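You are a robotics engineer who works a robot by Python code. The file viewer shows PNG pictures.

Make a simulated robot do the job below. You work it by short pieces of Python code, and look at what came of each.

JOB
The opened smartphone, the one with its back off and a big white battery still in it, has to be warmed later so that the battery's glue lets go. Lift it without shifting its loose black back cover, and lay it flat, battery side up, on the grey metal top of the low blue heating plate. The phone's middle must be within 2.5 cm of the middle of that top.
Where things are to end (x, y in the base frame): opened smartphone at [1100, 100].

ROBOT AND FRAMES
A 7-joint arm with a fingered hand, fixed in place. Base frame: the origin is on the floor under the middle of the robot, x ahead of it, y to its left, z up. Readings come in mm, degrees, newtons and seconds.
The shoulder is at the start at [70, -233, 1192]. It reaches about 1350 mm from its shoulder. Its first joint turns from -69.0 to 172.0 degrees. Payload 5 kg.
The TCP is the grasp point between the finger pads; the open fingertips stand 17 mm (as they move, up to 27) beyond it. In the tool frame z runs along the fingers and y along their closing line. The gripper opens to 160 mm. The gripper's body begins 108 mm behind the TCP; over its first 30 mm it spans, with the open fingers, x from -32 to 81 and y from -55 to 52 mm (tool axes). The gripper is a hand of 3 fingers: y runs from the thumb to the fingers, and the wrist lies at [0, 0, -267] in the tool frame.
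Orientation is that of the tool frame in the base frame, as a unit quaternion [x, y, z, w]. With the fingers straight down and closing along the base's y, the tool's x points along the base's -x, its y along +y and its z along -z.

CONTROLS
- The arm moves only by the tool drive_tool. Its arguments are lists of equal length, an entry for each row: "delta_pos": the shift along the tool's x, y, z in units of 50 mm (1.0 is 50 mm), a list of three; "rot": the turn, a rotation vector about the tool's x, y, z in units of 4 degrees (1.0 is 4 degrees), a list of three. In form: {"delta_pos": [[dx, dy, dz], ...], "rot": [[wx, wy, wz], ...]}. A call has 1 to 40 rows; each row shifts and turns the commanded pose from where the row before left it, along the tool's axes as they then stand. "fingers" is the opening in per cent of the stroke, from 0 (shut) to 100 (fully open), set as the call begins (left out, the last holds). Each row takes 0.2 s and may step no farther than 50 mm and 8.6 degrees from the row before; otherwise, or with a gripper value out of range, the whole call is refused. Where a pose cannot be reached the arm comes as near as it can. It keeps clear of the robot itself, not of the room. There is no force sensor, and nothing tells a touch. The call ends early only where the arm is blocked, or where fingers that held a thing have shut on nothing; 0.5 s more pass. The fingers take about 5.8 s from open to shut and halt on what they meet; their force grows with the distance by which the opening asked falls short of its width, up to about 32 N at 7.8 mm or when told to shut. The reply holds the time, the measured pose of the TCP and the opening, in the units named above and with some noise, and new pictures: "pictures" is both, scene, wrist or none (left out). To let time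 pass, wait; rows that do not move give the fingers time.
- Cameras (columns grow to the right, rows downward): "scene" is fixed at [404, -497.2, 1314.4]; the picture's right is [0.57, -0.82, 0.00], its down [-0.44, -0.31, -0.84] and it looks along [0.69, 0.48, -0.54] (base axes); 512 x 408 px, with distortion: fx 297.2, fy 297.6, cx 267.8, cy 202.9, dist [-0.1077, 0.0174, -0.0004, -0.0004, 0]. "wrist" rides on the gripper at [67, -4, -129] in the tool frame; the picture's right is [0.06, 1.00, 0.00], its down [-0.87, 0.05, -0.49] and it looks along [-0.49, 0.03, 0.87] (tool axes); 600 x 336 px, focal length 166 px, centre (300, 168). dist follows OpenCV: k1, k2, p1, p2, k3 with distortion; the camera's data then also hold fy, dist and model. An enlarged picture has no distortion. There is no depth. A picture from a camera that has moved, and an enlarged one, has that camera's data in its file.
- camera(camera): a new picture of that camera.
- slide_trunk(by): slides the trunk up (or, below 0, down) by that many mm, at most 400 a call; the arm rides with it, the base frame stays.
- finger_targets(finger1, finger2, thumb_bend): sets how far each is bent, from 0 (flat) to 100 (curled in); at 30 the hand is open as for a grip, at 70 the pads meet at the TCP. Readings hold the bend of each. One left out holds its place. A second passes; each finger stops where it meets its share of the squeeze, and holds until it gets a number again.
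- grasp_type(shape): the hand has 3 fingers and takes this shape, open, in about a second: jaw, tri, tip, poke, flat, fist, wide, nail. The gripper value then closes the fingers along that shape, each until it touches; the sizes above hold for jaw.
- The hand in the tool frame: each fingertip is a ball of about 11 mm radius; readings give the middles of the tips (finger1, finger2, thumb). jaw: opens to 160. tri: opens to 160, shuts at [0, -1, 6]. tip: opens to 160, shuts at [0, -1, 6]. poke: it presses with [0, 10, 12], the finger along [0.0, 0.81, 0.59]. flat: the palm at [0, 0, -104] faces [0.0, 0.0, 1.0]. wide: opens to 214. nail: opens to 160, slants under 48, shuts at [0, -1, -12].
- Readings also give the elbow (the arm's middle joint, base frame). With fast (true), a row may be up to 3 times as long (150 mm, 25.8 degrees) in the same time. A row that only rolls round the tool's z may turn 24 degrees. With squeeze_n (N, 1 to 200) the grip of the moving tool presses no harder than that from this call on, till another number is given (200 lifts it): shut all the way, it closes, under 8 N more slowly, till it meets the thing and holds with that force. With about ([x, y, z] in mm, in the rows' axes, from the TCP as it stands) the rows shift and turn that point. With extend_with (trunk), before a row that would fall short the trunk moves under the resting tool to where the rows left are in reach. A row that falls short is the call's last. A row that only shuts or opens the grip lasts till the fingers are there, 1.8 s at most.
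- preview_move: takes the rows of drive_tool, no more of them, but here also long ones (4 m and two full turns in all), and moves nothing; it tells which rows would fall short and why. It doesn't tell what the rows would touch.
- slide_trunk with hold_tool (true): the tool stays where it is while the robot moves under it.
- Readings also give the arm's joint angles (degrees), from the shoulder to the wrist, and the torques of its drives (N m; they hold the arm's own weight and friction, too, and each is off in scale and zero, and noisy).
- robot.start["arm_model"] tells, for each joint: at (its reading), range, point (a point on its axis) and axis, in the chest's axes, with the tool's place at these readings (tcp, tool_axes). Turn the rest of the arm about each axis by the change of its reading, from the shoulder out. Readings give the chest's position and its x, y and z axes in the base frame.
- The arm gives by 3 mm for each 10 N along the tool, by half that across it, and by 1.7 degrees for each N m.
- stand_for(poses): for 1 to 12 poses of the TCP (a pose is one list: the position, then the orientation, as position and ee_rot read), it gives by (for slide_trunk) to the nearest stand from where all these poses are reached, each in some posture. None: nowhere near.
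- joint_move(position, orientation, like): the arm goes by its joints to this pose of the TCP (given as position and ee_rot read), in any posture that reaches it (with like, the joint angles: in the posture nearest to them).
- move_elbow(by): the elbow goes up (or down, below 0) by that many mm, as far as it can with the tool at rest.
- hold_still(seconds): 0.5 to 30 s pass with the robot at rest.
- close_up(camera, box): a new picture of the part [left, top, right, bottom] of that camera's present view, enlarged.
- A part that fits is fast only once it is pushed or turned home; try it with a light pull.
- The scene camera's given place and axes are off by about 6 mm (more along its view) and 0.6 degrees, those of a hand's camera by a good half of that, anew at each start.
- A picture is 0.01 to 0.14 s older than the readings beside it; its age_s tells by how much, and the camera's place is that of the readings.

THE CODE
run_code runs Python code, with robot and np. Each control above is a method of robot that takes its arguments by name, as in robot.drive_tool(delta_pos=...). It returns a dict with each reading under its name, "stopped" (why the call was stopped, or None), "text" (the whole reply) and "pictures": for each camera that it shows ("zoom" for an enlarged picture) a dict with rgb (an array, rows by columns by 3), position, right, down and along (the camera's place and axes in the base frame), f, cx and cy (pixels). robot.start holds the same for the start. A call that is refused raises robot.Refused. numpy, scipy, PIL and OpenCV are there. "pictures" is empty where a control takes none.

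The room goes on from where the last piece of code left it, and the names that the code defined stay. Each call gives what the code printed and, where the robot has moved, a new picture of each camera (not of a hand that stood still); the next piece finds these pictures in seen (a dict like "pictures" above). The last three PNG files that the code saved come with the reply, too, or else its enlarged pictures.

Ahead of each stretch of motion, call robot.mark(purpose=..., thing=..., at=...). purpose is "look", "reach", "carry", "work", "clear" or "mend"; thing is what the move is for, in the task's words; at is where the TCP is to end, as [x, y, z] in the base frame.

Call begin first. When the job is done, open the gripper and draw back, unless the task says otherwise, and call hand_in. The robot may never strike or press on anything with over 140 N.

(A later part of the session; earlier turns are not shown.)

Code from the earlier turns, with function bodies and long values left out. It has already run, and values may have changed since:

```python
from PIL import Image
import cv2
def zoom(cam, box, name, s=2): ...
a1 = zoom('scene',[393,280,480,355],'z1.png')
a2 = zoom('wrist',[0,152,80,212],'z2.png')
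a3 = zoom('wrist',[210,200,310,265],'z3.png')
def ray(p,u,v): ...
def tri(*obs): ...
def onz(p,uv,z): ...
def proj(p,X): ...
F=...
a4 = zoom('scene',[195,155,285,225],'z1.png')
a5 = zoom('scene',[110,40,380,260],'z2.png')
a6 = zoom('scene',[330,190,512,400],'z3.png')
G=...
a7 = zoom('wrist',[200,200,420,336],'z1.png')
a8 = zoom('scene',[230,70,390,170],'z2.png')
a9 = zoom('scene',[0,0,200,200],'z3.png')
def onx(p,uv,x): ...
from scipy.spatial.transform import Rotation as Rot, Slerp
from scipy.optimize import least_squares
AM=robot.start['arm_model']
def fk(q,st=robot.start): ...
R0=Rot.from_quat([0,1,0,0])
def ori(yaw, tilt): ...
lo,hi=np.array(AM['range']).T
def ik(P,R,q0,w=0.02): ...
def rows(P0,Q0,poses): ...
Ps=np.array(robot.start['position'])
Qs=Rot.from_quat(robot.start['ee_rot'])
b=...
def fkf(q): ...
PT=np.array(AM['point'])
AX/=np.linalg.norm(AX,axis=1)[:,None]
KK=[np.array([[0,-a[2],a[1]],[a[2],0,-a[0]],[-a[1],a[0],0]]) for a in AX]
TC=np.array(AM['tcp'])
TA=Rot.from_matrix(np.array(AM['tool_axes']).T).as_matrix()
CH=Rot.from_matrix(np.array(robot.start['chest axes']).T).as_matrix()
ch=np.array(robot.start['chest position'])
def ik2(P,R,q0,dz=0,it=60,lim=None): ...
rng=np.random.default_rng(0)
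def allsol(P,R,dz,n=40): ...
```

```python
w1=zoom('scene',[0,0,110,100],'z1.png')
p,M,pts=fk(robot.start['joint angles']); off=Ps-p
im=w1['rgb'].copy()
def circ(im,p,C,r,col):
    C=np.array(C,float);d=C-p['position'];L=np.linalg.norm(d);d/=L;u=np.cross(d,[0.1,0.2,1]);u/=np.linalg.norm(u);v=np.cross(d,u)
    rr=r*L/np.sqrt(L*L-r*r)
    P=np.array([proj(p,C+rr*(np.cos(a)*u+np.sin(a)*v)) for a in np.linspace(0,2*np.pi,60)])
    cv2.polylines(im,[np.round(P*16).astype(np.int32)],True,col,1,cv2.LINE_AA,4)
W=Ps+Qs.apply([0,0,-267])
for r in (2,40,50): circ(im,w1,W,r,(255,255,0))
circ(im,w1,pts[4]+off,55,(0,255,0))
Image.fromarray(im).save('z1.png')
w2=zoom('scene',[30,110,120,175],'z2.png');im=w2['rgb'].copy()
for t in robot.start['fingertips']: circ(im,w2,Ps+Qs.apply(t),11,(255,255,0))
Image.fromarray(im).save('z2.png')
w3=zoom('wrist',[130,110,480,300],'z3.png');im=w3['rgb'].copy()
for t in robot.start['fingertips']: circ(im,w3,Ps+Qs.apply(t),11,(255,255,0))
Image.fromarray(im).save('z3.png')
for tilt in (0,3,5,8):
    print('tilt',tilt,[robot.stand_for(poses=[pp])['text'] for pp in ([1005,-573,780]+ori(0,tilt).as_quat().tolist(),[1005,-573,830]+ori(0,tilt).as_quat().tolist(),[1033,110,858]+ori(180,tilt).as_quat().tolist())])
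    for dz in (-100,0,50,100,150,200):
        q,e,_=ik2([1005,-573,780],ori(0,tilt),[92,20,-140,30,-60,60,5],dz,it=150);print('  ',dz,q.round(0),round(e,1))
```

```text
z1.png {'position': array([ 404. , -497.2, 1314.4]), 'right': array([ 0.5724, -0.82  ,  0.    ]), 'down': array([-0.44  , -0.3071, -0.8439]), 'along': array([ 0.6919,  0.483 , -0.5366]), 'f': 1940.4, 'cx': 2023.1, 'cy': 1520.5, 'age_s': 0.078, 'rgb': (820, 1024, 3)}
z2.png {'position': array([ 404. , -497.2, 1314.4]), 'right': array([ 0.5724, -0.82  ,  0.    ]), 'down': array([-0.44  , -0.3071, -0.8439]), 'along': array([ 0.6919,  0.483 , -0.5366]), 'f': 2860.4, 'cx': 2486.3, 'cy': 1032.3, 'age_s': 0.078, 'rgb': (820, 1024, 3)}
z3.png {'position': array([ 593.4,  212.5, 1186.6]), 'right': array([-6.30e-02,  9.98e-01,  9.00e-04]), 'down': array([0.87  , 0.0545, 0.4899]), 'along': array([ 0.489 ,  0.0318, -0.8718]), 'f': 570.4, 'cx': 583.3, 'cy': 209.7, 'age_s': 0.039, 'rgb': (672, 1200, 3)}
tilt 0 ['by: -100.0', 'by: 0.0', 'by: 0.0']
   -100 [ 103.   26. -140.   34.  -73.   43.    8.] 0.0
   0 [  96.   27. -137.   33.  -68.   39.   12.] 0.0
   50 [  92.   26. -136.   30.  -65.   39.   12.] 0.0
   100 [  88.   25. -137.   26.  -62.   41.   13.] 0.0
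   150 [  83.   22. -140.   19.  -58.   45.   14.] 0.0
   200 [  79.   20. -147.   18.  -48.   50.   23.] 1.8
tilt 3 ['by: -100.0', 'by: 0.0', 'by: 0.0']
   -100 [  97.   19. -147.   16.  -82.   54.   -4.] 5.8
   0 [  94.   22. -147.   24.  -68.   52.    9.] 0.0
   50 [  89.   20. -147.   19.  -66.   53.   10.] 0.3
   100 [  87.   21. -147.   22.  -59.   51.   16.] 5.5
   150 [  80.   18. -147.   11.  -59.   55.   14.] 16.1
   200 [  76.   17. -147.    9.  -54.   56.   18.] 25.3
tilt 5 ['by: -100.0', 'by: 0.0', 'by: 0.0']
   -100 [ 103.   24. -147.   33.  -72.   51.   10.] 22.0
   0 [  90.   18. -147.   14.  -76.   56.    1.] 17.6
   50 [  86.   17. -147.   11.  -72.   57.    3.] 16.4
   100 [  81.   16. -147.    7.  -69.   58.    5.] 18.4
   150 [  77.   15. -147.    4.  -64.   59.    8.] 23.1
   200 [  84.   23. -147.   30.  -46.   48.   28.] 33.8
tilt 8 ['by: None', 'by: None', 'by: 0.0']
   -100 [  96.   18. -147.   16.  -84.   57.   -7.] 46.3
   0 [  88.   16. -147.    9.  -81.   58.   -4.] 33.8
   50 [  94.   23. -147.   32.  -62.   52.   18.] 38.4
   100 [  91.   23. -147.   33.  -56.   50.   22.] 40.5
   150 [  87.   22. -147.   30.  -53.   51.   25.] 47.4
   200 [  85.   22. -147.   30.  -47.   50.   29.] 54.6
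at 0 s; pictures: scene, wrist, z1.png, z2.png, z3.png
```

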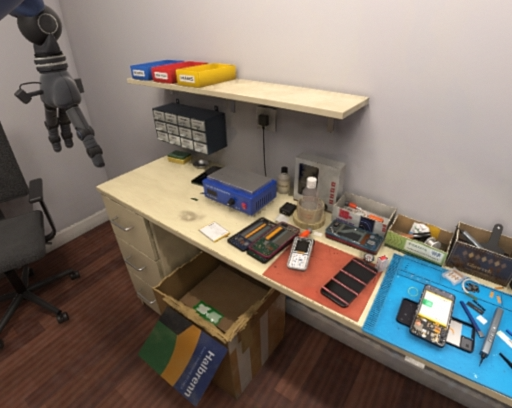

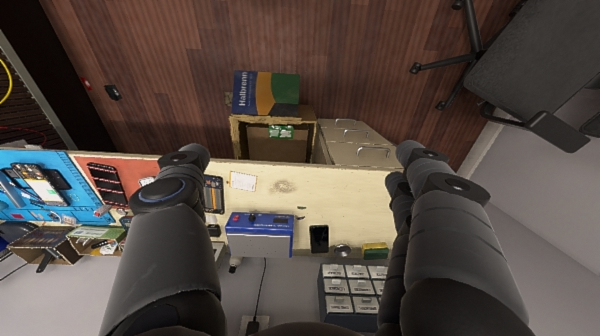

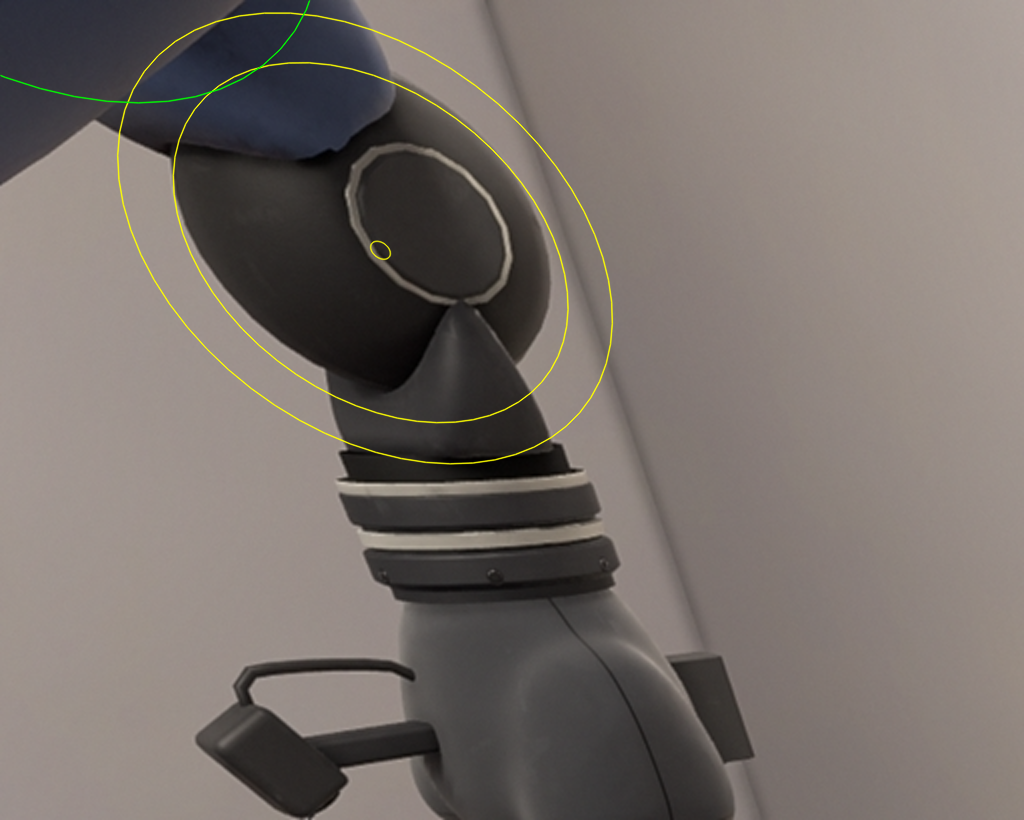

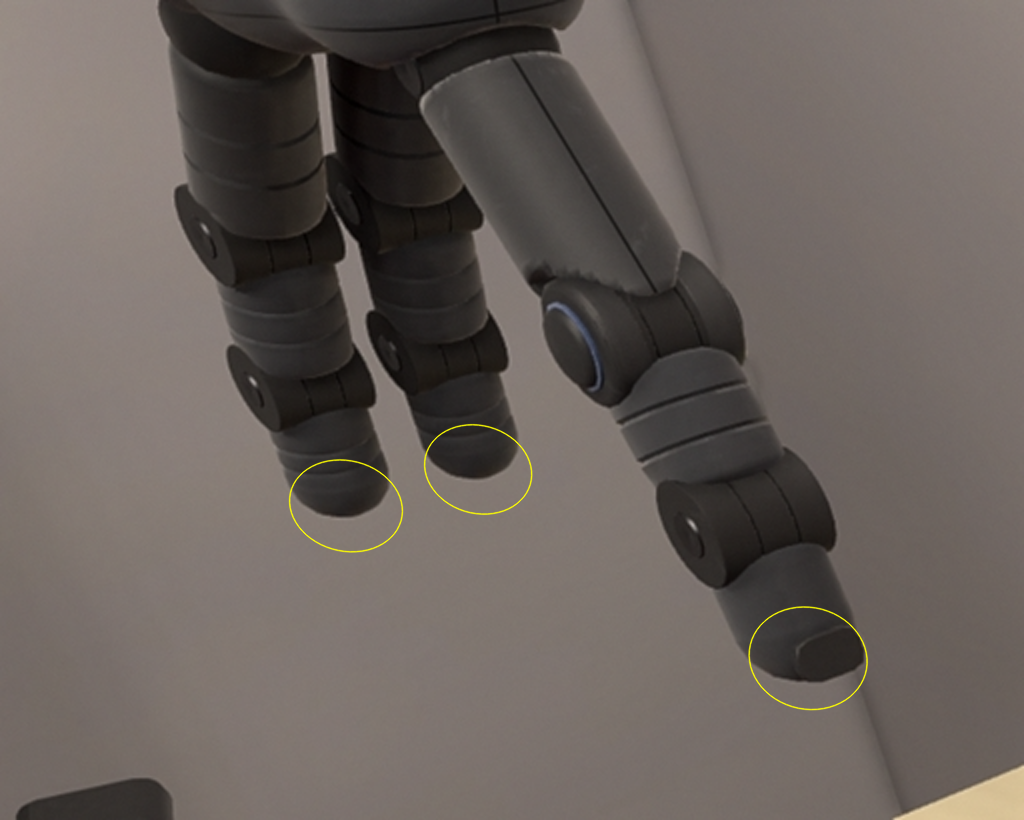

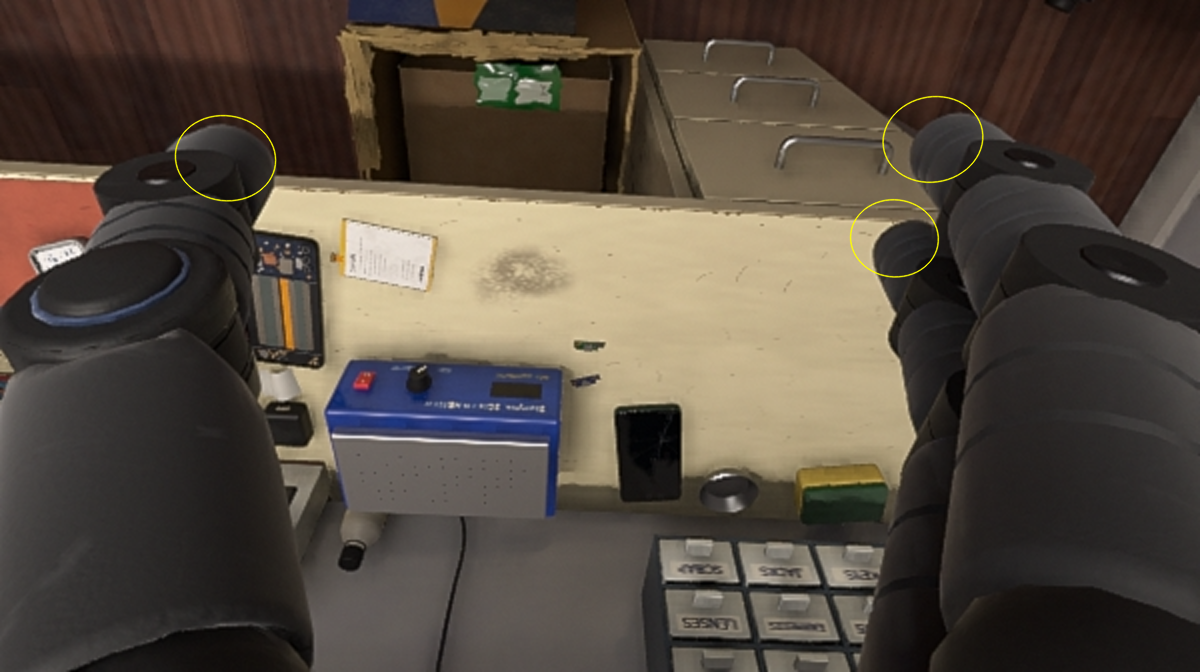

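```python
from scipy.interpolate import CubicSpline, PchipInterpolator
def ease(n,ramp=0.25):
    t=(np.arange(n)+.5)/n; v=np.minimum(1,np.minimum(t,1-t)/ramp); return np.cumsum(v)/v.sum()
def path(way,n,ramp=0.25):
    W=np.array(way,float)  # x y z yaw tilt
    d=np.r_[0,np.cumsum(np.linalg.norm(np.diff(W,axis=0)*[1,1,1,3,3],axis=1))]
    f=PchipInterpolator(d,W); return [(w[:3],ori(w[3],w[4])) for w in f(ease(n,ramp)*d[-1])]
for t in (0,1,2,2.5,3,4):
    ps=path([[*Ps,0,0],[990,-573,850,0,t]],24)+path([[990,-573,850,0,t],[1005,-573,805,0,t],[1005,-573,779,0,t]],5)+path([[1005,-573,779,0,t],[1005,-573,810,0,t],[980,-560,860,0,t]],5)
    print(t,robot.preview_move(**rows(Ps,Qs,ps))['text'])
_=zoom('scene',[400,100,512,290],'z1.png')
_=zoom('wrist',[0,190,120,336],'z2.png')
```

```text
0 every row is in reach
fingertips at the last pose, as now bent (base frame): [[962.0, -470.0, 855.0], [992.0, -470.0, 855.0], [976.0, -652.0, 857.0]]
1 every row is in reach
fingertips at the last pose, as now bent (base frame): [[962.0, -470.0, 855.0], [992.0, -470.0, 855.0], [977.0, -652.0, 857.0]]
2 every row is in reach
fingertips at the last pose, as now bent (base frame): [[962.0, -470.0, 856.0], [992.0, -470.0, 855.0], [977.0, -652.0, 857.0]]
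2.5 every row is in reach
fingertips at the last pose, as now bent (base frame): [[962.0, -470.0, 856.0], [992.0, -470.0, 855.0], [977.0, -652.0, 857.0]]
3 every row is in reach
fingertips at the last pose, as now bent (base frame): [[962.0, -470.0, 856.0], [992.0, -470.0, 854.0], [977.0, -652.0, 857.0]]
4 would fall short: row 28 (row 28: joint 3 at its end (1 is at the shoulder); short by 20.0 mm and 0.0 degrees; another posture of the arm reaches the last pose; with extend_with the robot looks for a place from which the rows are in reach)
fingertips at the last pose, as now bent (base frame): [[962.0, -470.0, 856.0], [992.0, -470.0, 854.0], [977.0, -652.0, 857.0]]
z1.png {'position': array([ 404. , -497.2, 1314.4]), 'right': array([ 0.5724, -0.82  ,  0.    ]), 'down': array([-0.44  , -0.3071, -0.8439]), 'along': array([ 0.6919,  0.483 , -0.5366]), 'f': 1172.4, 'cx': -197.7, 'cy': 444.1, 'age_s': 0.078, 'rgb': (820, 1024, 3)}
z2.png {'position': array([ 593.4,  212.5, 1186.6]), 'right': array([-6.30e-02,  9.98e-01,  9.00e-04]), 'down': array([0.87  , 0.0545, 0.4899]), 'along': array([ 0.489 ,  0.0318, -0.8718]), 'f': 765.8, 'cx': 1381.3, 'cy': -100.7, 'age_s': 0.039, 'rgb': (672, 1200, 3)}
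at 0 s; pictures: scene, wrist, z1.png, z2.png
```

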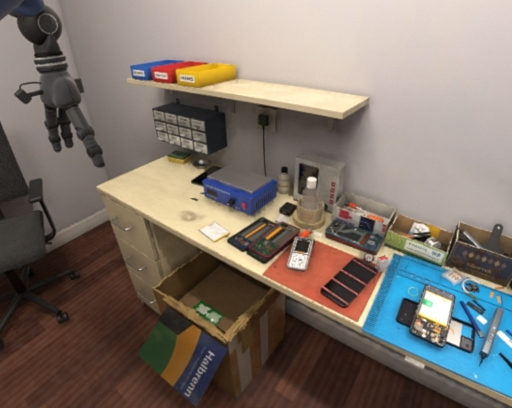

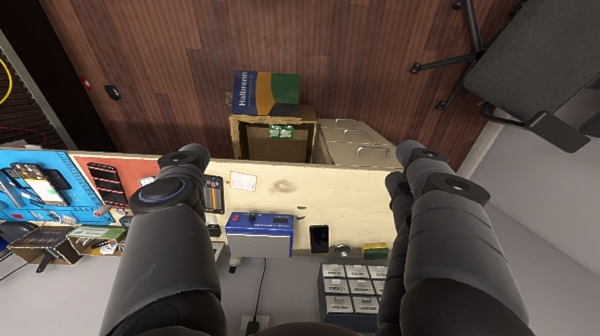

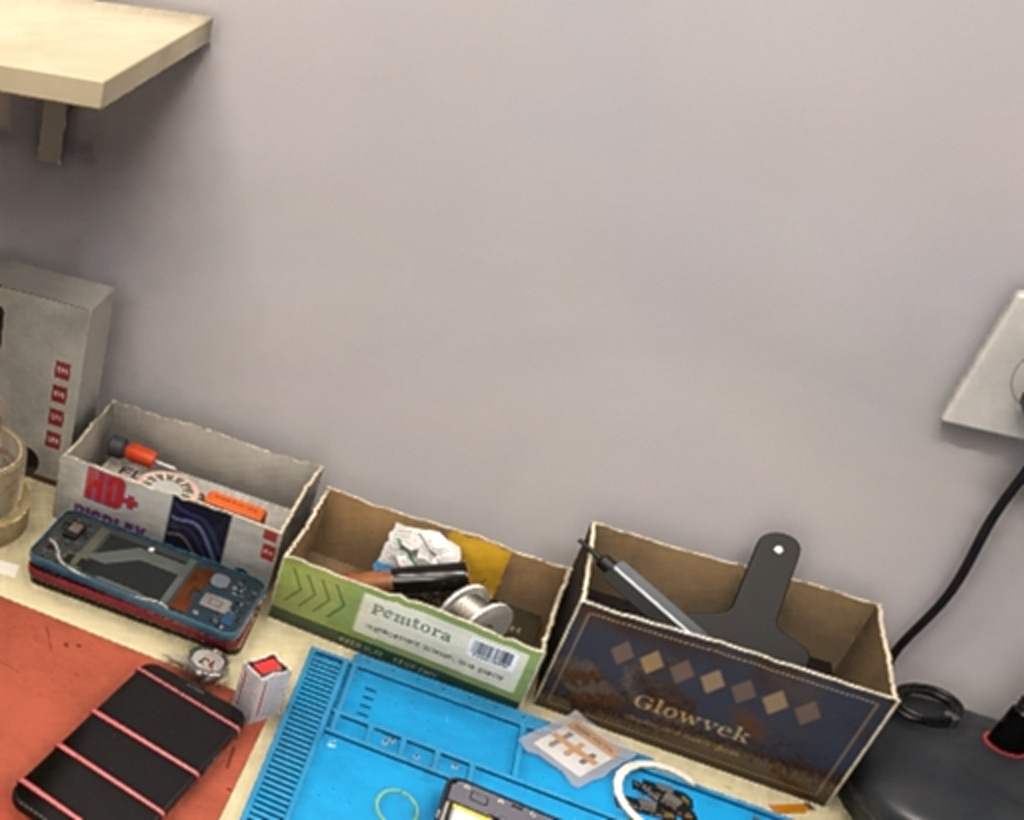

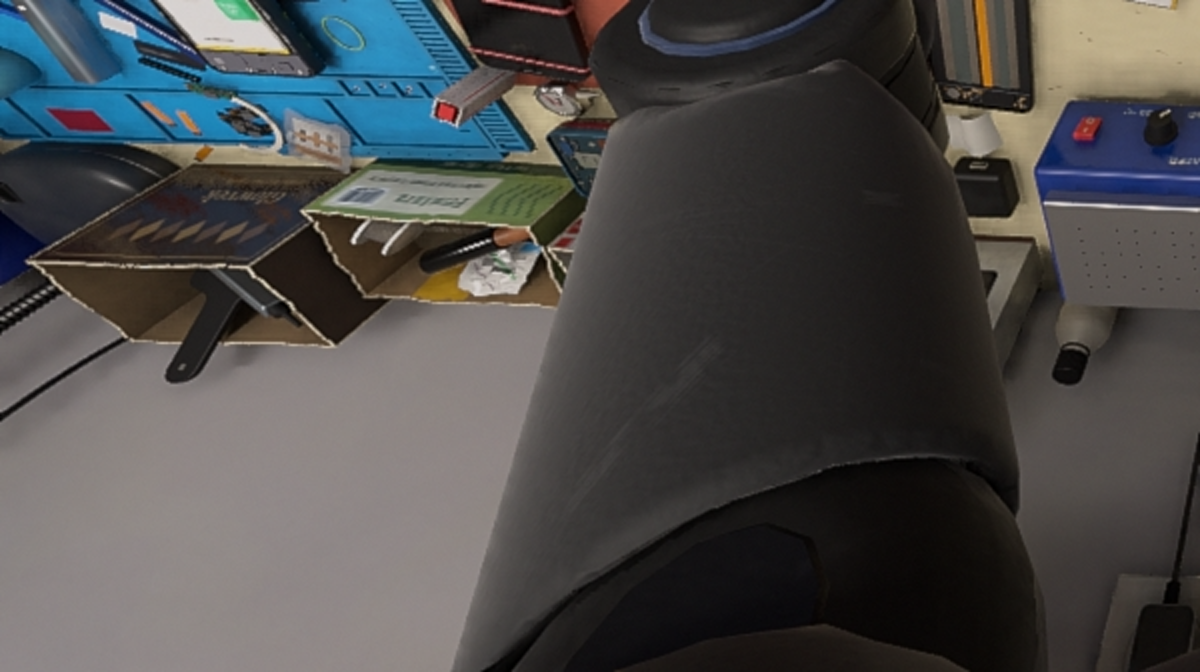

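```python
T=2.5
robot.mark(purpose='reach',thing='opened smartphone',at=[1005,-573,780])
ps=path([[*Ps,0,0],[900,-400,925,0,1.5],[990,-573,850,0,T]],25)
rw=rows(Ps,Qs,ps);print(max(np.linalg.norm(d) for d in rw['delta_pos']))
pv=robot.preview_move(**rows(Ps,Qs,ps+path([[990,-573,850,0,T],[1005,-573,805,0,T],[1005,-573,779,0,T]],5)))['text'];print(pv)
assert 'every row' in pv
r=robot.drive_tool(**rw,fingers=60);print(r['text']);r1=r
b1=zoom('wrist',[190,20,410,220],'z1.png')
b2=zoom('scene',[393,255,500,355],'z2.png')
```

```text
0.9520522032973878
every row is in reach
fingertips at the last pose, as now bent (base frame): [[987.0, -483.0, 775.0], [1017.0, -483.0, 774.0], [1002.0, -665.0, 776.0]]
time: 5.5
position: [989.9, -573.9, 850.3]
ee_rot: [0.001, 1.0, 0.001, -0.023]
gripper_width: 95.2
shape: jaw
bend: [46.0, 46.0, 47.0]
fingertips: [[14.9, 57.2, 6.6], [-15.4, 58.4, 6.4], [0.2, -59.9, 5.4]]
joint angles: [103.8, 27.5, -141.8, 38.7, -71.7, 42.8, 11.7]
joint torques: [60.94, -8.02, 7.98, -12.22, -0.05, -0.21, 0.13]
elbow: [571.2, -471.2, 1285.1]
joints allow a turn about the tool's z of: [170.0, -180.0]
trunk travel left (down, up): [-582.0, 358.0]
chest position: [6.6, -5.7, 1191.6]
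chest axes: [[1.0, 0.0, -0.0056], [0.0001, 1.0, 0.0047], [0.0056, -0.0047, 1.0]]
z1.png {'position': array([ 930.5, -578.5,  983.8]), 'right': array([-0.0605,  0.9981,  0.0038]), 'down': array([0.8908, 0.0524, 0.4514]), 'along': array([ 0.4504,  0.0307, -0.8924]), 'f': 559.0, 'cx': 600.5, 'cy': 497.7, 'age_s': 0.03, 'rgb': (672, 1200, 3)}
z2.png {'position': array([ 404. , -497.2, 1314.4]), 'right': array([ 0.5724, -0.82  ,  0.    ]), 'down': array([-0.44  , -0.3071, -0.8439]), 'along': array([ 0.6919,  0.483 , -0.5366]), 'f': 2117.0, 'cx': -859.9, 'cy': -378.9, 'age_s': 0.103, 'rgb': (820, 1024, 3)}
at 5 s; pictures: scene, wrist, z1.png, z2.png
```

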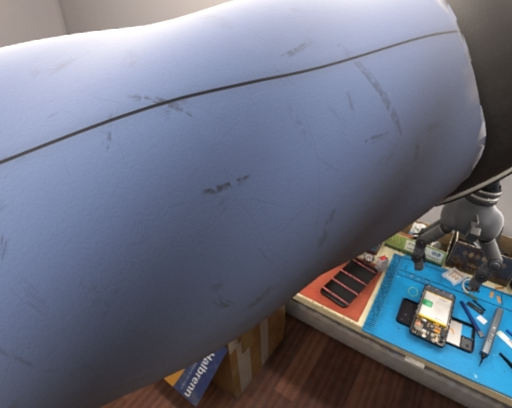

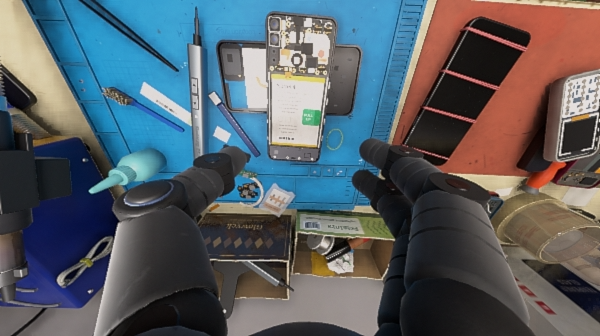

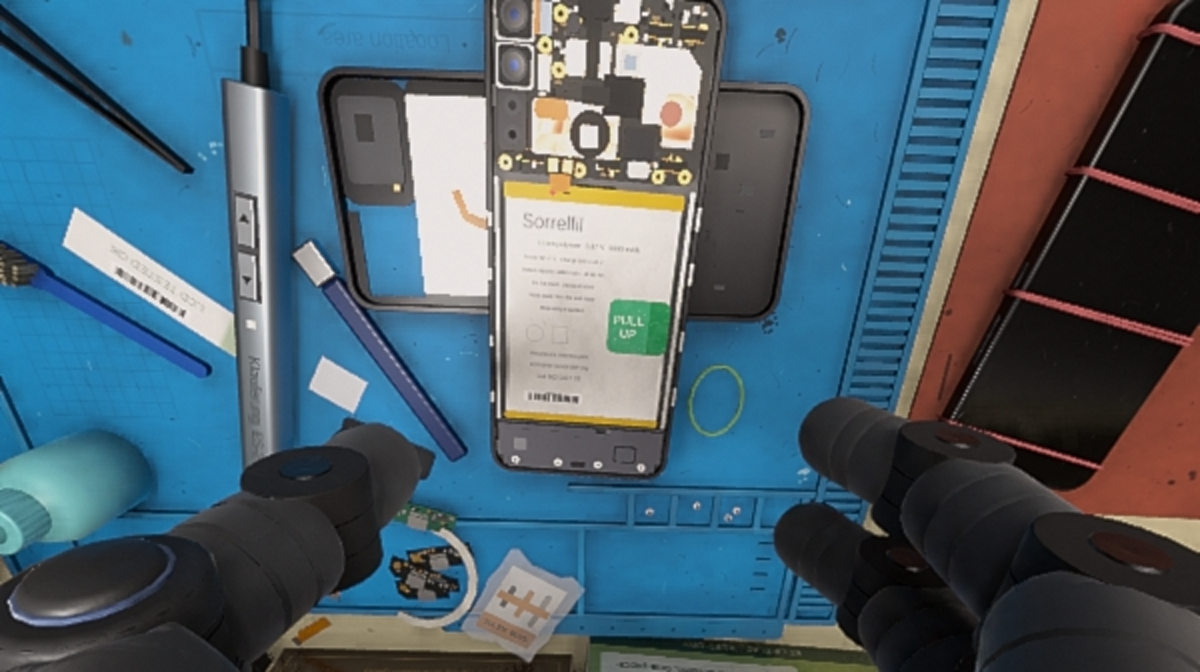

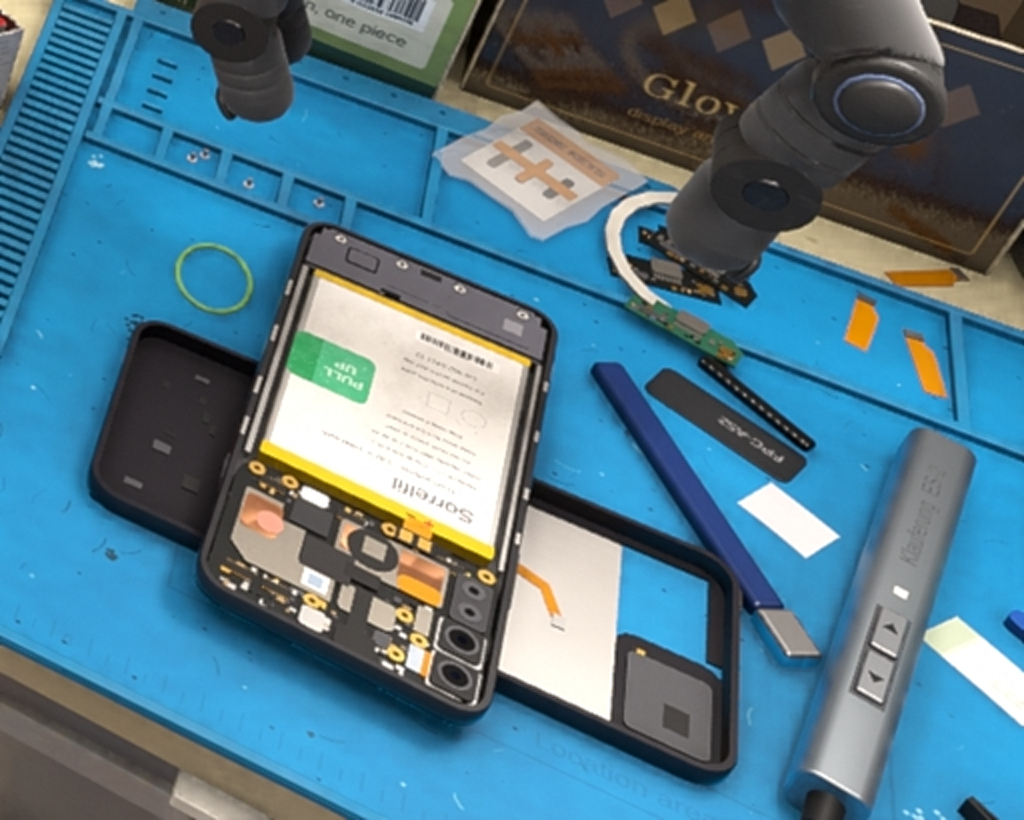

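```python
b3=zoom('wrist',[215,85,375,175],'z1.png')
b4=zoom('wrist',[210,5,370,95],'z2.png')
b5=zoom('scene',[400,175,512,300],'z3.png')
im=b5['rgb'].copy()
P1=np.array(r1['position']);Q1=Rot.from_quat(r1['ee_rot'])
for t in r1['fingertips']: circ(im,b5,P1+Q1.apply(t),11,(255,255,0))
circ(im,b5,P1+Q1.apply([67,-4,-129]),2,(255,0,0))
Image.fromarray(im).save('z3.png')
```

```text
z1.png {'position': array([ 930.5, -578.5,  983.8]), 'right': array([-0.0605,  0.9981,  0.0038]), 'down': array([0.8908, 0.0524, 0.4514]), 'along': array([ 0.4504,  0.0307, -0.8924]), 'f': 1242.2, 'cx': 637.9, 'cy': 620.3, 'age_s': 0.03, 'rgb': (672, 1200, 3)}
z2.png {'position': array([ 930.5, -578.5,  983.8]), 'right': array([-0.0605,  0.9981,  0.0038]), 'down': array([0.8908, 0.0524, 0.4514]), 'along': array([ 0.4504,  0.0307, -0.8924]), 'f': 1242.2, 'cx': 675.1, 'cy': 1217.5, 'age_s': 0.03, 'rgb': (672, 1200, 3)}
z3.png {'position': array([ 404. , -497.2, 1314.4]), 'right': array([ 0.5724, -0.82  ,  0.    ]), 'down': array([-0.44  , -0.3071, -0.8439]), 'along': array([ 0.6919,  0.483 , -0.5366]), 'f': 1786.0, 'cx': -698.1, 'cy': 180.7, 'age_s': 0.103, 'rgb': (820, 1024, 3)}
at 5 s; pictures: z1.png, z2.png, z3.png
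```

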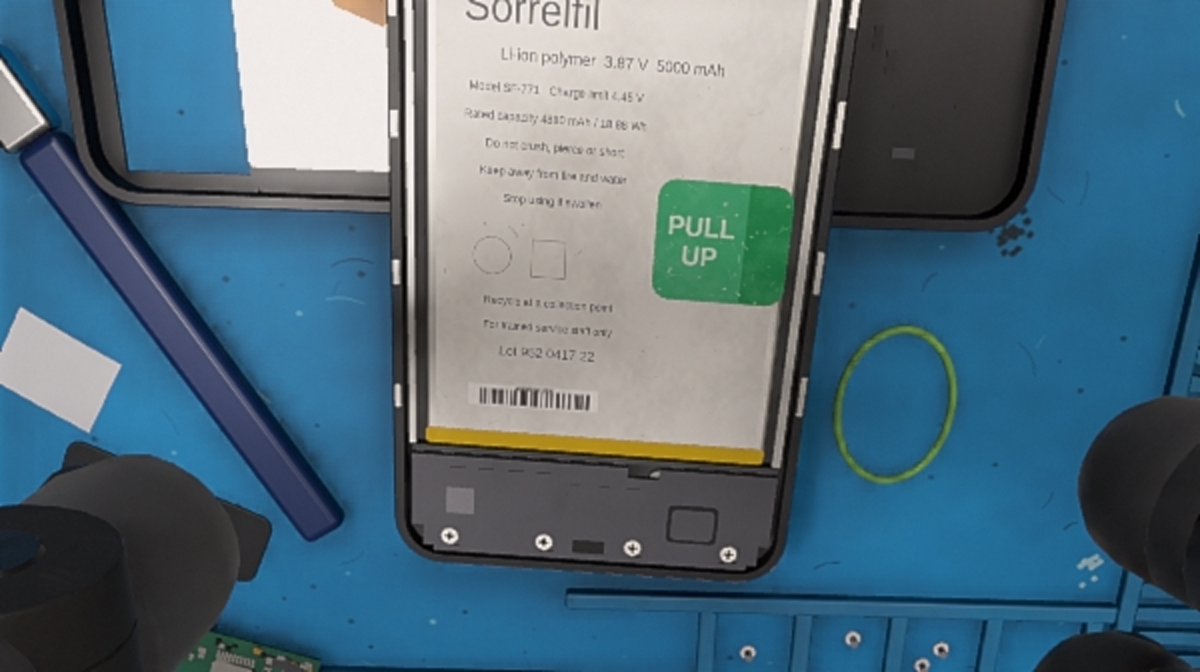

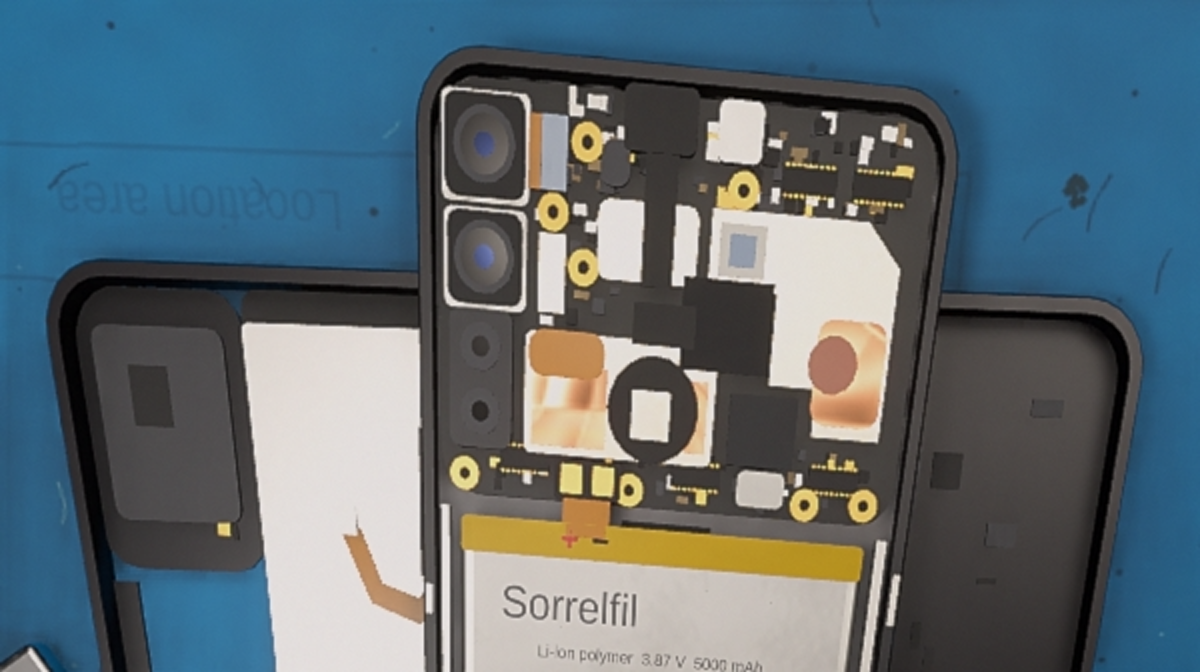

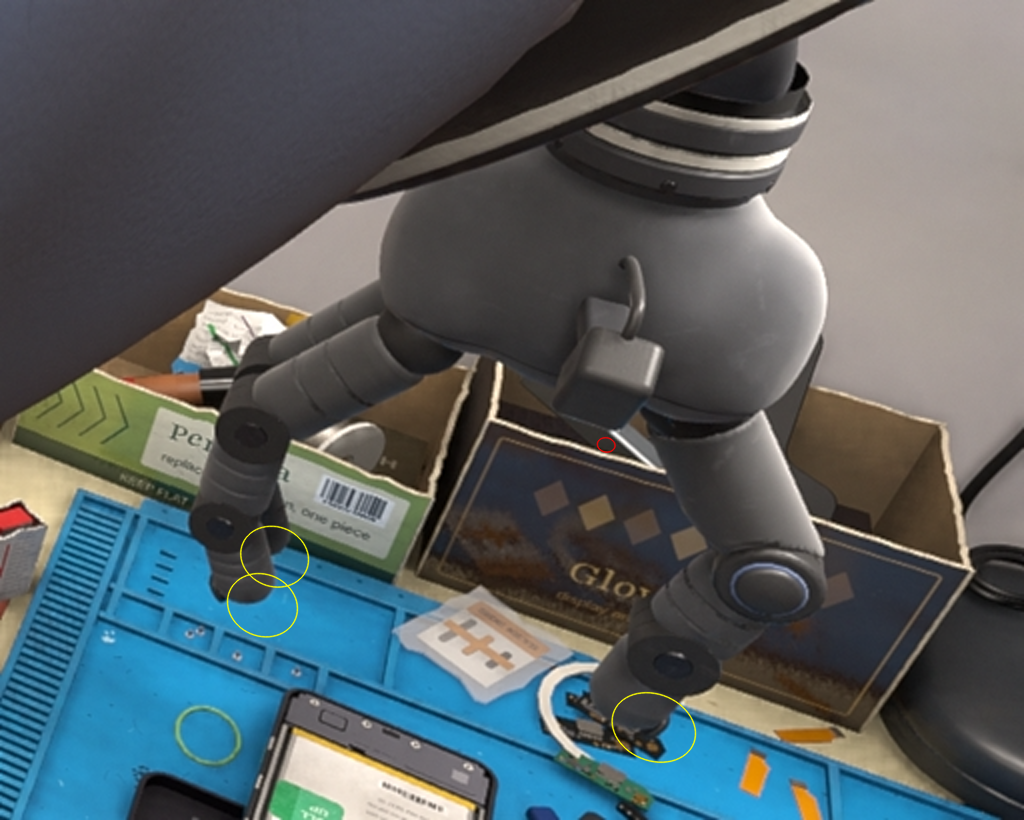

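```python
VIEW={0:(Ps,Qs),1:(P1,Q1)}
for p in (a1,a4,a5,a6,a8,a9,w1,w2,b2,b5): p['v']='s'
for p in (a2,a3,a7,w3): p['v']=0
for p in (b1,b3,b4): p['v']=1
OB={}
for k,(u,v) in F.items():
    if k!='white1': OB[k]=[(a1,u),(a2,v)]
for k,(u,v) in G.items():
    if k[0]=='h': OB[k]=[(a4,u),(a3,v)]
for k,p,uv in [('s1',b3,(728,554)),('s2',b3,(632,548)),('s3',b3,(543.5,542)),('s4',b3,(449.5,536)),('ring',b3,(896,404)),('pink',b4,(832,365)),('l1',b4,(484,143)),('l2',b4,(484,256)),('g1',b4,(862,506)),('g2',b4,(804,505)),('g3',b4,(464.5,472)),('spot',b4,(1076,188)),('cov_sq',b4,(151,396)),('cov_tab',b4,(1000,535))]: OB[k].append((p,uv))
OB['w_a']=[(a1,(969,394)),(b3,(90,432)),(a2,(333,518))]
OB['w_b']=[(a1,(925,421)),(b3,(121,366)),(a2,(328,485))]
OB['w_c']=[(b2,(806,558)),(b3,(21,307)),(a2,(241,453))]
OB['scr1']=[(b2,(319,201)),(b3,(748,652)),(a2,(869,641))]
OB['scr2']=[(b2,(249,182)),(b3,(852,638)),(a2,(930,634))]
OB['rv1']=[(b2,(229,32)),(b1,(958,439))];OB['rv2']=[(b5,(251,433)),(b1,(1135,551))]
OB['rv3']=[(b2,(764,194)),(b1,(306,467))];OB['rv4']=[(b2,(879,107)),(b1,(95,584))]
OB['ru1']=[(w2,(255,389)),(w3,(1028,158))];OB['ru2']=[(w2,(205,240)),(w3,(1124,264))]
OB['ru3']=[(w2,(689,536)),(w3,(167,171))];OB['ru4']=[(w2,(574,347)),(w3,(110,286))]
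OB['sock1']=[(a8,(170,473)),(a7,(392,574))];OB['sock2']=[(a8,(286,499)),(a7,(267,570))]
def corr(p,x=None):
    x=XC if x is None else x
    q=dict(p)
    if p['v']=='s':
        R=Rot.from_rotvec(np.radians(x[3:6]));q['position']=p['position']+x[0:3];q['f']=p['f']*(1+x[12]/100)
    else:
        P,Q=VIEW[p['v']];e=x[14+6*p['v']:20+6*p['v']]
        if len(e)<6:e=np.zeros(6)
        R=Rot.from_rotvec(np.radians(Q.apply(x[9:12])+e[3:]));q['position']=p['position']+Q.apply(x[6:9])+e[:3];q['f']=p['f']*(1+x[13]/100)
    for k in ('right','down','along'): q[k]=R.apply(p[k])
    return q
def BA(fs=0.3,extra=None,nex=0):
    keys=list(OB);nc=14+6*len(VIEW)
    sig=np.r_[[5]*3,[.5]*3,[2.5]*3,[.3]*3,fs,fs,np.tile([.3]*3+[.08]*3,len(VIEW))]
    x0=np.r_[np.zeros(nc),np.concatenate([tri(*OB[k])[0] for k in keys]),np.zeros(nex)]
    def f(x):
        cache={};res=[x[:nc]/sig]
        for i,k in enumerate(keys):
            for p,uv in OB[k]:
                if id(p) not in cache: cache[id(p)]=corr(p,x[:nc])
                res.append((proj(cache[id(p)],x[nc+3*i:nc+3*i+3])-uv)/1.5)
        if extra: res.append(extra(x[:nc],{k:x[nc+3*i:nc+3*i+3] for i,k in enumerate(keys)},x[len(x)-nex:]))
        return np.concatenate(res)
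    s=least_squares(f,x0,loss='soft_l1',f_scale=2);sd=np.sqrt(np.diag(np.linalg.inv(s.jac.T@s.jac)))
    print('rms',np.sqrt(np.mean(s.fun**2)).round(2),'cal',s.x[:14].round(2),'sd',sd[:14].round(2), 'ex',s.x[len(s.x)-nex:].round(2))
    return s.x[:nc],{k:(s.x[nc+3*i:nc+3*i+3].round(1),sd[nc+3*i:nc+3*i+3].round(1)) for i,k in enumerate(keys)}
XC,PTS=BA()
for k,v in PTS.items():
    print(k,*v, Q1.inv().apply(v[0]-P1).round(1) if k[:2]=='rv' else Qs.inv().apply(v[0]-Ps).round(1) if k[:2]=='ru' else '')
def overlay(p,st,name,r=11):
    im=p['rgb'].copy();P=np.array(st['position']);Q=Rot.from_quat(st['ee_rot'])
    for t in st['fingertips']: circ(im,corr(p),P+Q.apply(t),r,(255,255,0))
    Image.fromarray(im).save(name)
overlay(b2,r1,'z1.png');overlay(b1,r1,'z2.png');overlay(w2,robot.start,'z3.png')
```

```text
rms 0.4 cal [-2.08 -3.2   5.13 -0.07  0.25 -0.17 -0.57  0.77  1.14  0.19 -0.24  0.16
 -0.26 -0.17] sd [2.83 2.6  3.1  0.12 0.24 0.1  2.3  2.32 2.41 0.13 0.24 0.1  0.25 0.28] ex []
s1 [1027.5 -554.7  763.2] [2.6 2.4 2.6] 
s2 [1027.3 -573.2  763.4] [2.6 2.4 2.6] 
s3 [1027.  -590.4  763.2] [2.6 2.4 2.6] 
s4 [1026.8 -608.4  763.4] [2.6 2.4 2.6] 
pink [ 901.  -556.2  762.6] [2.6 2.4 2.5] 
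l1 [ 878.5 -607.3  763.5] [2.6 2.4 2.5] 
l2 [ 891.1 -607.4  763. ] [2.6 2.4 2.5] 
g1 [ 918.7 -549.5  762.3] [2.6 2.4 2.5] 
g2 [ 919.1 -558.5  762.5] [2.6 2.4 2.5] 
g3 [ 917.8 -610.7  762.2] [2.6 2.4 2.5] 
ring [1000.  -523.7  749.6] [2.7 2.4 2.6] 
spot [ 875.3 -521.1  748.5] [2.6 2.4 2.5] 
cov_sq [ 909.7 -661.4  750.4] [2.6 2.4 2.5] 
cov_tab [ 920.8 -524.9  750.5] [2.6 2.4 2.5] 
h_nl [1069.   185.6  836. ] [3.  2.4 3.4] 
h_nr [1069.8   29.4  835.5] [2.8 2.4 3.2] 
h_fl [1134.4  185.5  835.7] [3.1 2.5 3.6] 
h_fr [1135.1   29.3  835.1] [2.9 2.4 3.4] 
w_a [1015.2 -681.   748.4] [2.6 2.5 2.6] 
w_b [1001.7 -673.1  748.1] [2.6 2.5 2.6] 
w_c [ 991.3 -690.4  748.2] [2.6 2.5 2.6] 
scr1 [1056.3 -546.8  749.5] [2.7 2.4 2.7] 
scr2 [1051.4 -525.   749.8] [2.7 2.4 2.7] 
rv1 [ 967.9 -502.4  875.6] [2.5 2.4 2.6] [ 23.3  71.5 -24.1]
rv2 [ 968.5 -501.3  917.1] [2.4 2.4 2.5] [ 24.6  72.7 -65.6]
rv3 [ 980.9 -635.2  877.9] [2.5 2.4 2.6] [ 10.1 -61.3 -27.3]
rv4 [ 982.2 -646.9  917.3] [2.4 2.4 2.5] [ 10.6 -72.9 -66.7]
ru1 [ 634.3  301.5 1084.7] [2.5 2.6 2.8] [ 25.4  85.6 -28.9]
ru2 [ 633.3  287.6 1122.8] [2.5 2.7 2.8] [ 26.5  71.7 -67. ]
ru3 [ 648.4  132.8 1082.9] [2.4 2.4 2.5] [ 11.6 -83.2 -27.2]
ru4 [ 646.7  149.6 1121.3] [2.4 2.4 2.5] [ 13.4 -66.4 -65.6]
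sock1 [1267.1  150.7  959.3] [3.2 2.6 4. ] 
sock2 [1272.2   70.   957.4] [3.1 2.5 3.9]
at 5 s; pictures: z1.png, z2.png, z3.png
```

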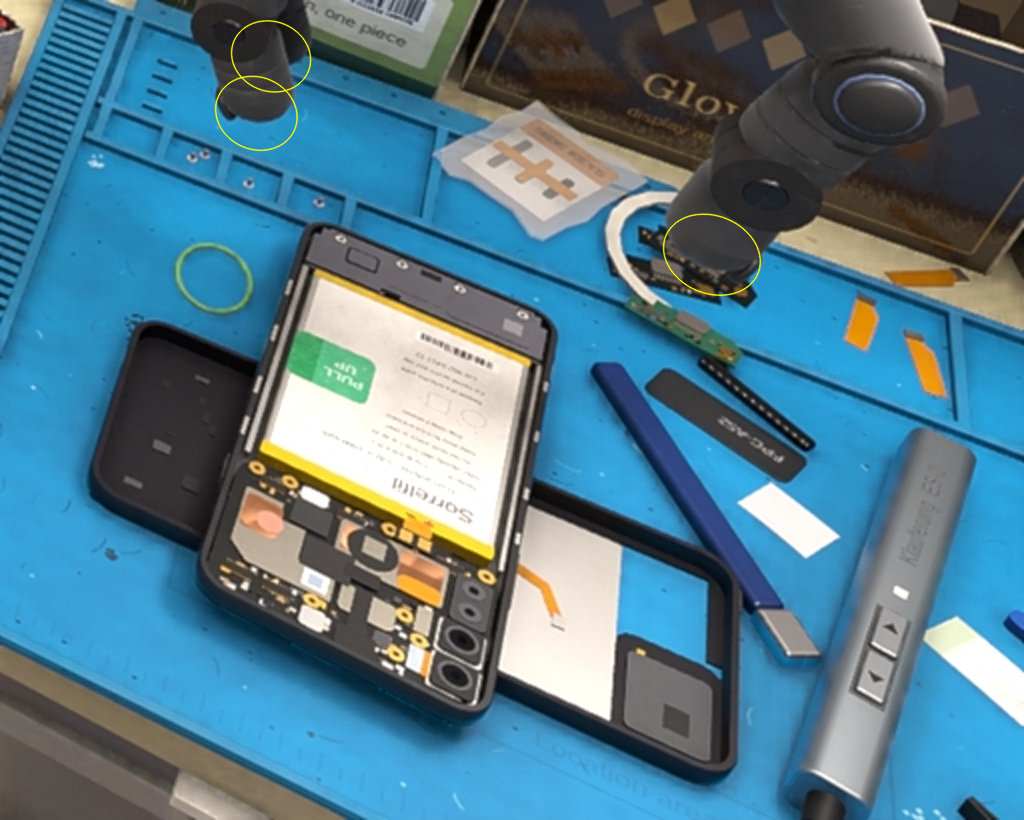

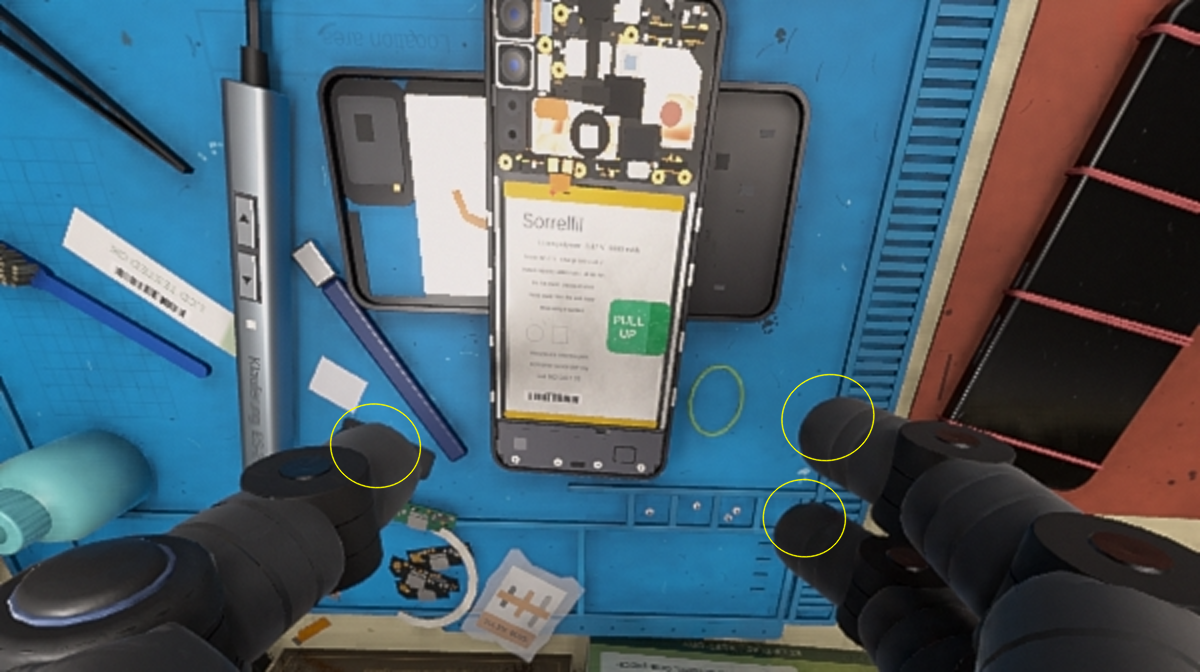

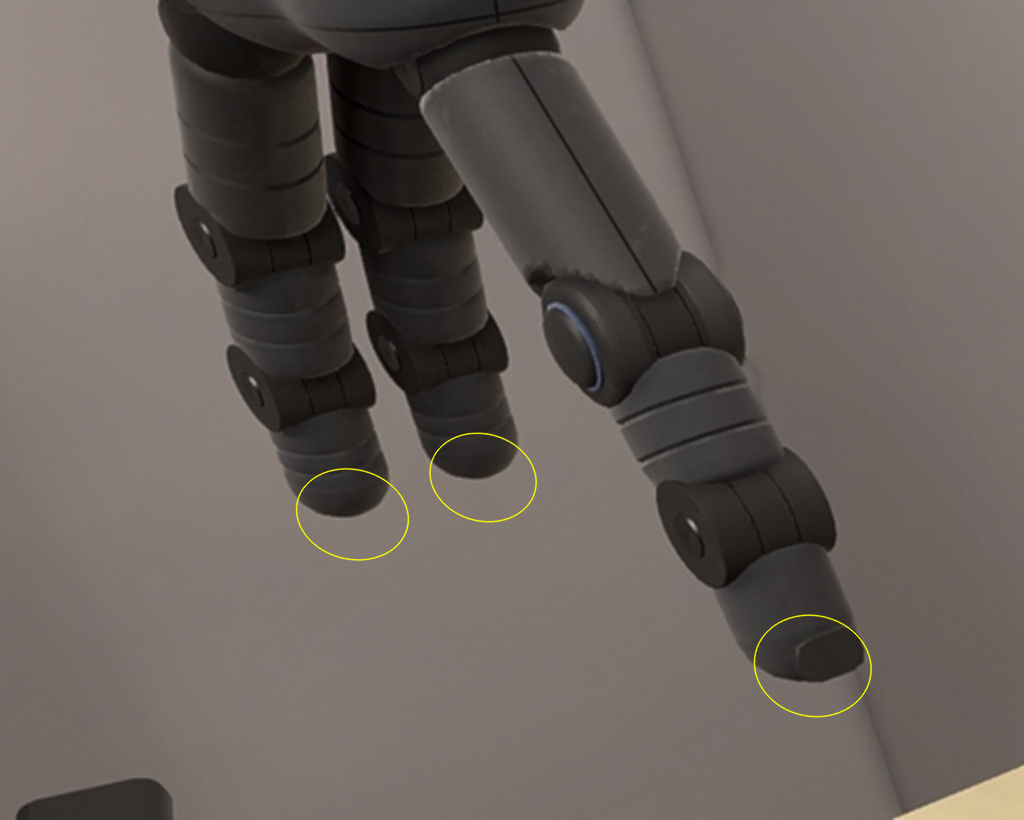

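```python
g=w1['rgb'].astype(float).mean(2)
m=np.zeros_like(g,bool);m[130:315,335:525]=g[130:315,335:525]>85
rgb=w1['rgb'].astype(int);m&=(rgb[...,0]>rgb[...,2])
ys,xs=np.nonzero(m);keep=((xs-429)**2+(ys-223)**2<105**2);el=cv2.fitEllipse(np.c_[xs[keep],ys[keep]].astype(np.float32));print(el)
o,d=ray(corr(w1),*el[0]);ax6=CH@fkf(robot.start['joint angles'])[3][5];W=Ps+Qs.apply([0,0,-266.8])
t=np.linalg.lstsq(np.c_[d,-ax6],W-o,rcond=None)[0];print(t,'seen minus true',(o+d*t[0])-(W+ax6*t[1]))
def fitsph(obs,x0):
    def f(x):
        out=[]
        for p,uvs in obs:
            c=corr(p)
            for uv in uvs:
                o,d=ray(c,*uv);out.append(np.linalg.norm(np.cross(x[:3]-o,d))-x[3])
        return out
    s=least_squares(f,x0);return s.x,np.abs(s.fun).max()
c1=zoom('wrist',[345,125,445,210],'z1.png');c1['v']=1
c2=zoom('wrist',[180,130,280,200],'z2.png');c2['v']=1
c3=zoom('scene',[405,230,495,300],'z3.png');c3['v']='s'
for p,n in((c1,'z1.png'),(c2,'z2.png'),(c3,'z3.png')):
    Image.fromarray((255*(p['rgb']/255)**.6).astype(np.uint8)).save(n)
```

```text
((437.54949951171875, 214.27186584472656), (160.94459533691406, 175.1191864013672), 132.7633056640625)
[722.25193309 -42.58866264] seen minus true [-0.59662306 -0.01391437 11.40093204]
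z1.png {'position': array([ 930.5, -578.5,  983.8]), 'right': array([-0.0605,  0.9981,  0.0038]), 'down': array([0.8908, 0.0524, 0.4514]), 'along': array([ 0.4504,  0.0307, -0.8924]), 'f': 1315.4, 'cx': -150.5, 'cy': 340.5, 'age_s': 0.03, 'rgb': (672, 1200, 3)}
z2.png {'position': array([ 930.5, -578.5,  983.8]), 'right': array([-0.0605,  0.9981,  0.0038]), 'down': array([0.8908, 0.0524, 0.4514]), 'along': array([ 0.4504,  0.0307, -0.8924]), 'f': 1597.2, 'cx': 1272.5, 'cy': 365.3, 'age_s': 0.03, 'rgb': (672, 1200, 3)}
z3.png {'position': array([ 404. , -497.2, 1314.4]), 'right': array([ 0.5724, -0.82  ,  0.    ]), 'down': array([-0.44  , -0.3071, -0.8439]), 'along': array([ 0.6919,  0.483 , -0.5366]), 'f': 2884.0, 'cx': -1364.7, 'cy': -235.1, 'age_s': 0.103, 'rgb': (820, 1024, 3)}
at 5 s; pictures: z1.png, z2.png, z3.png
```

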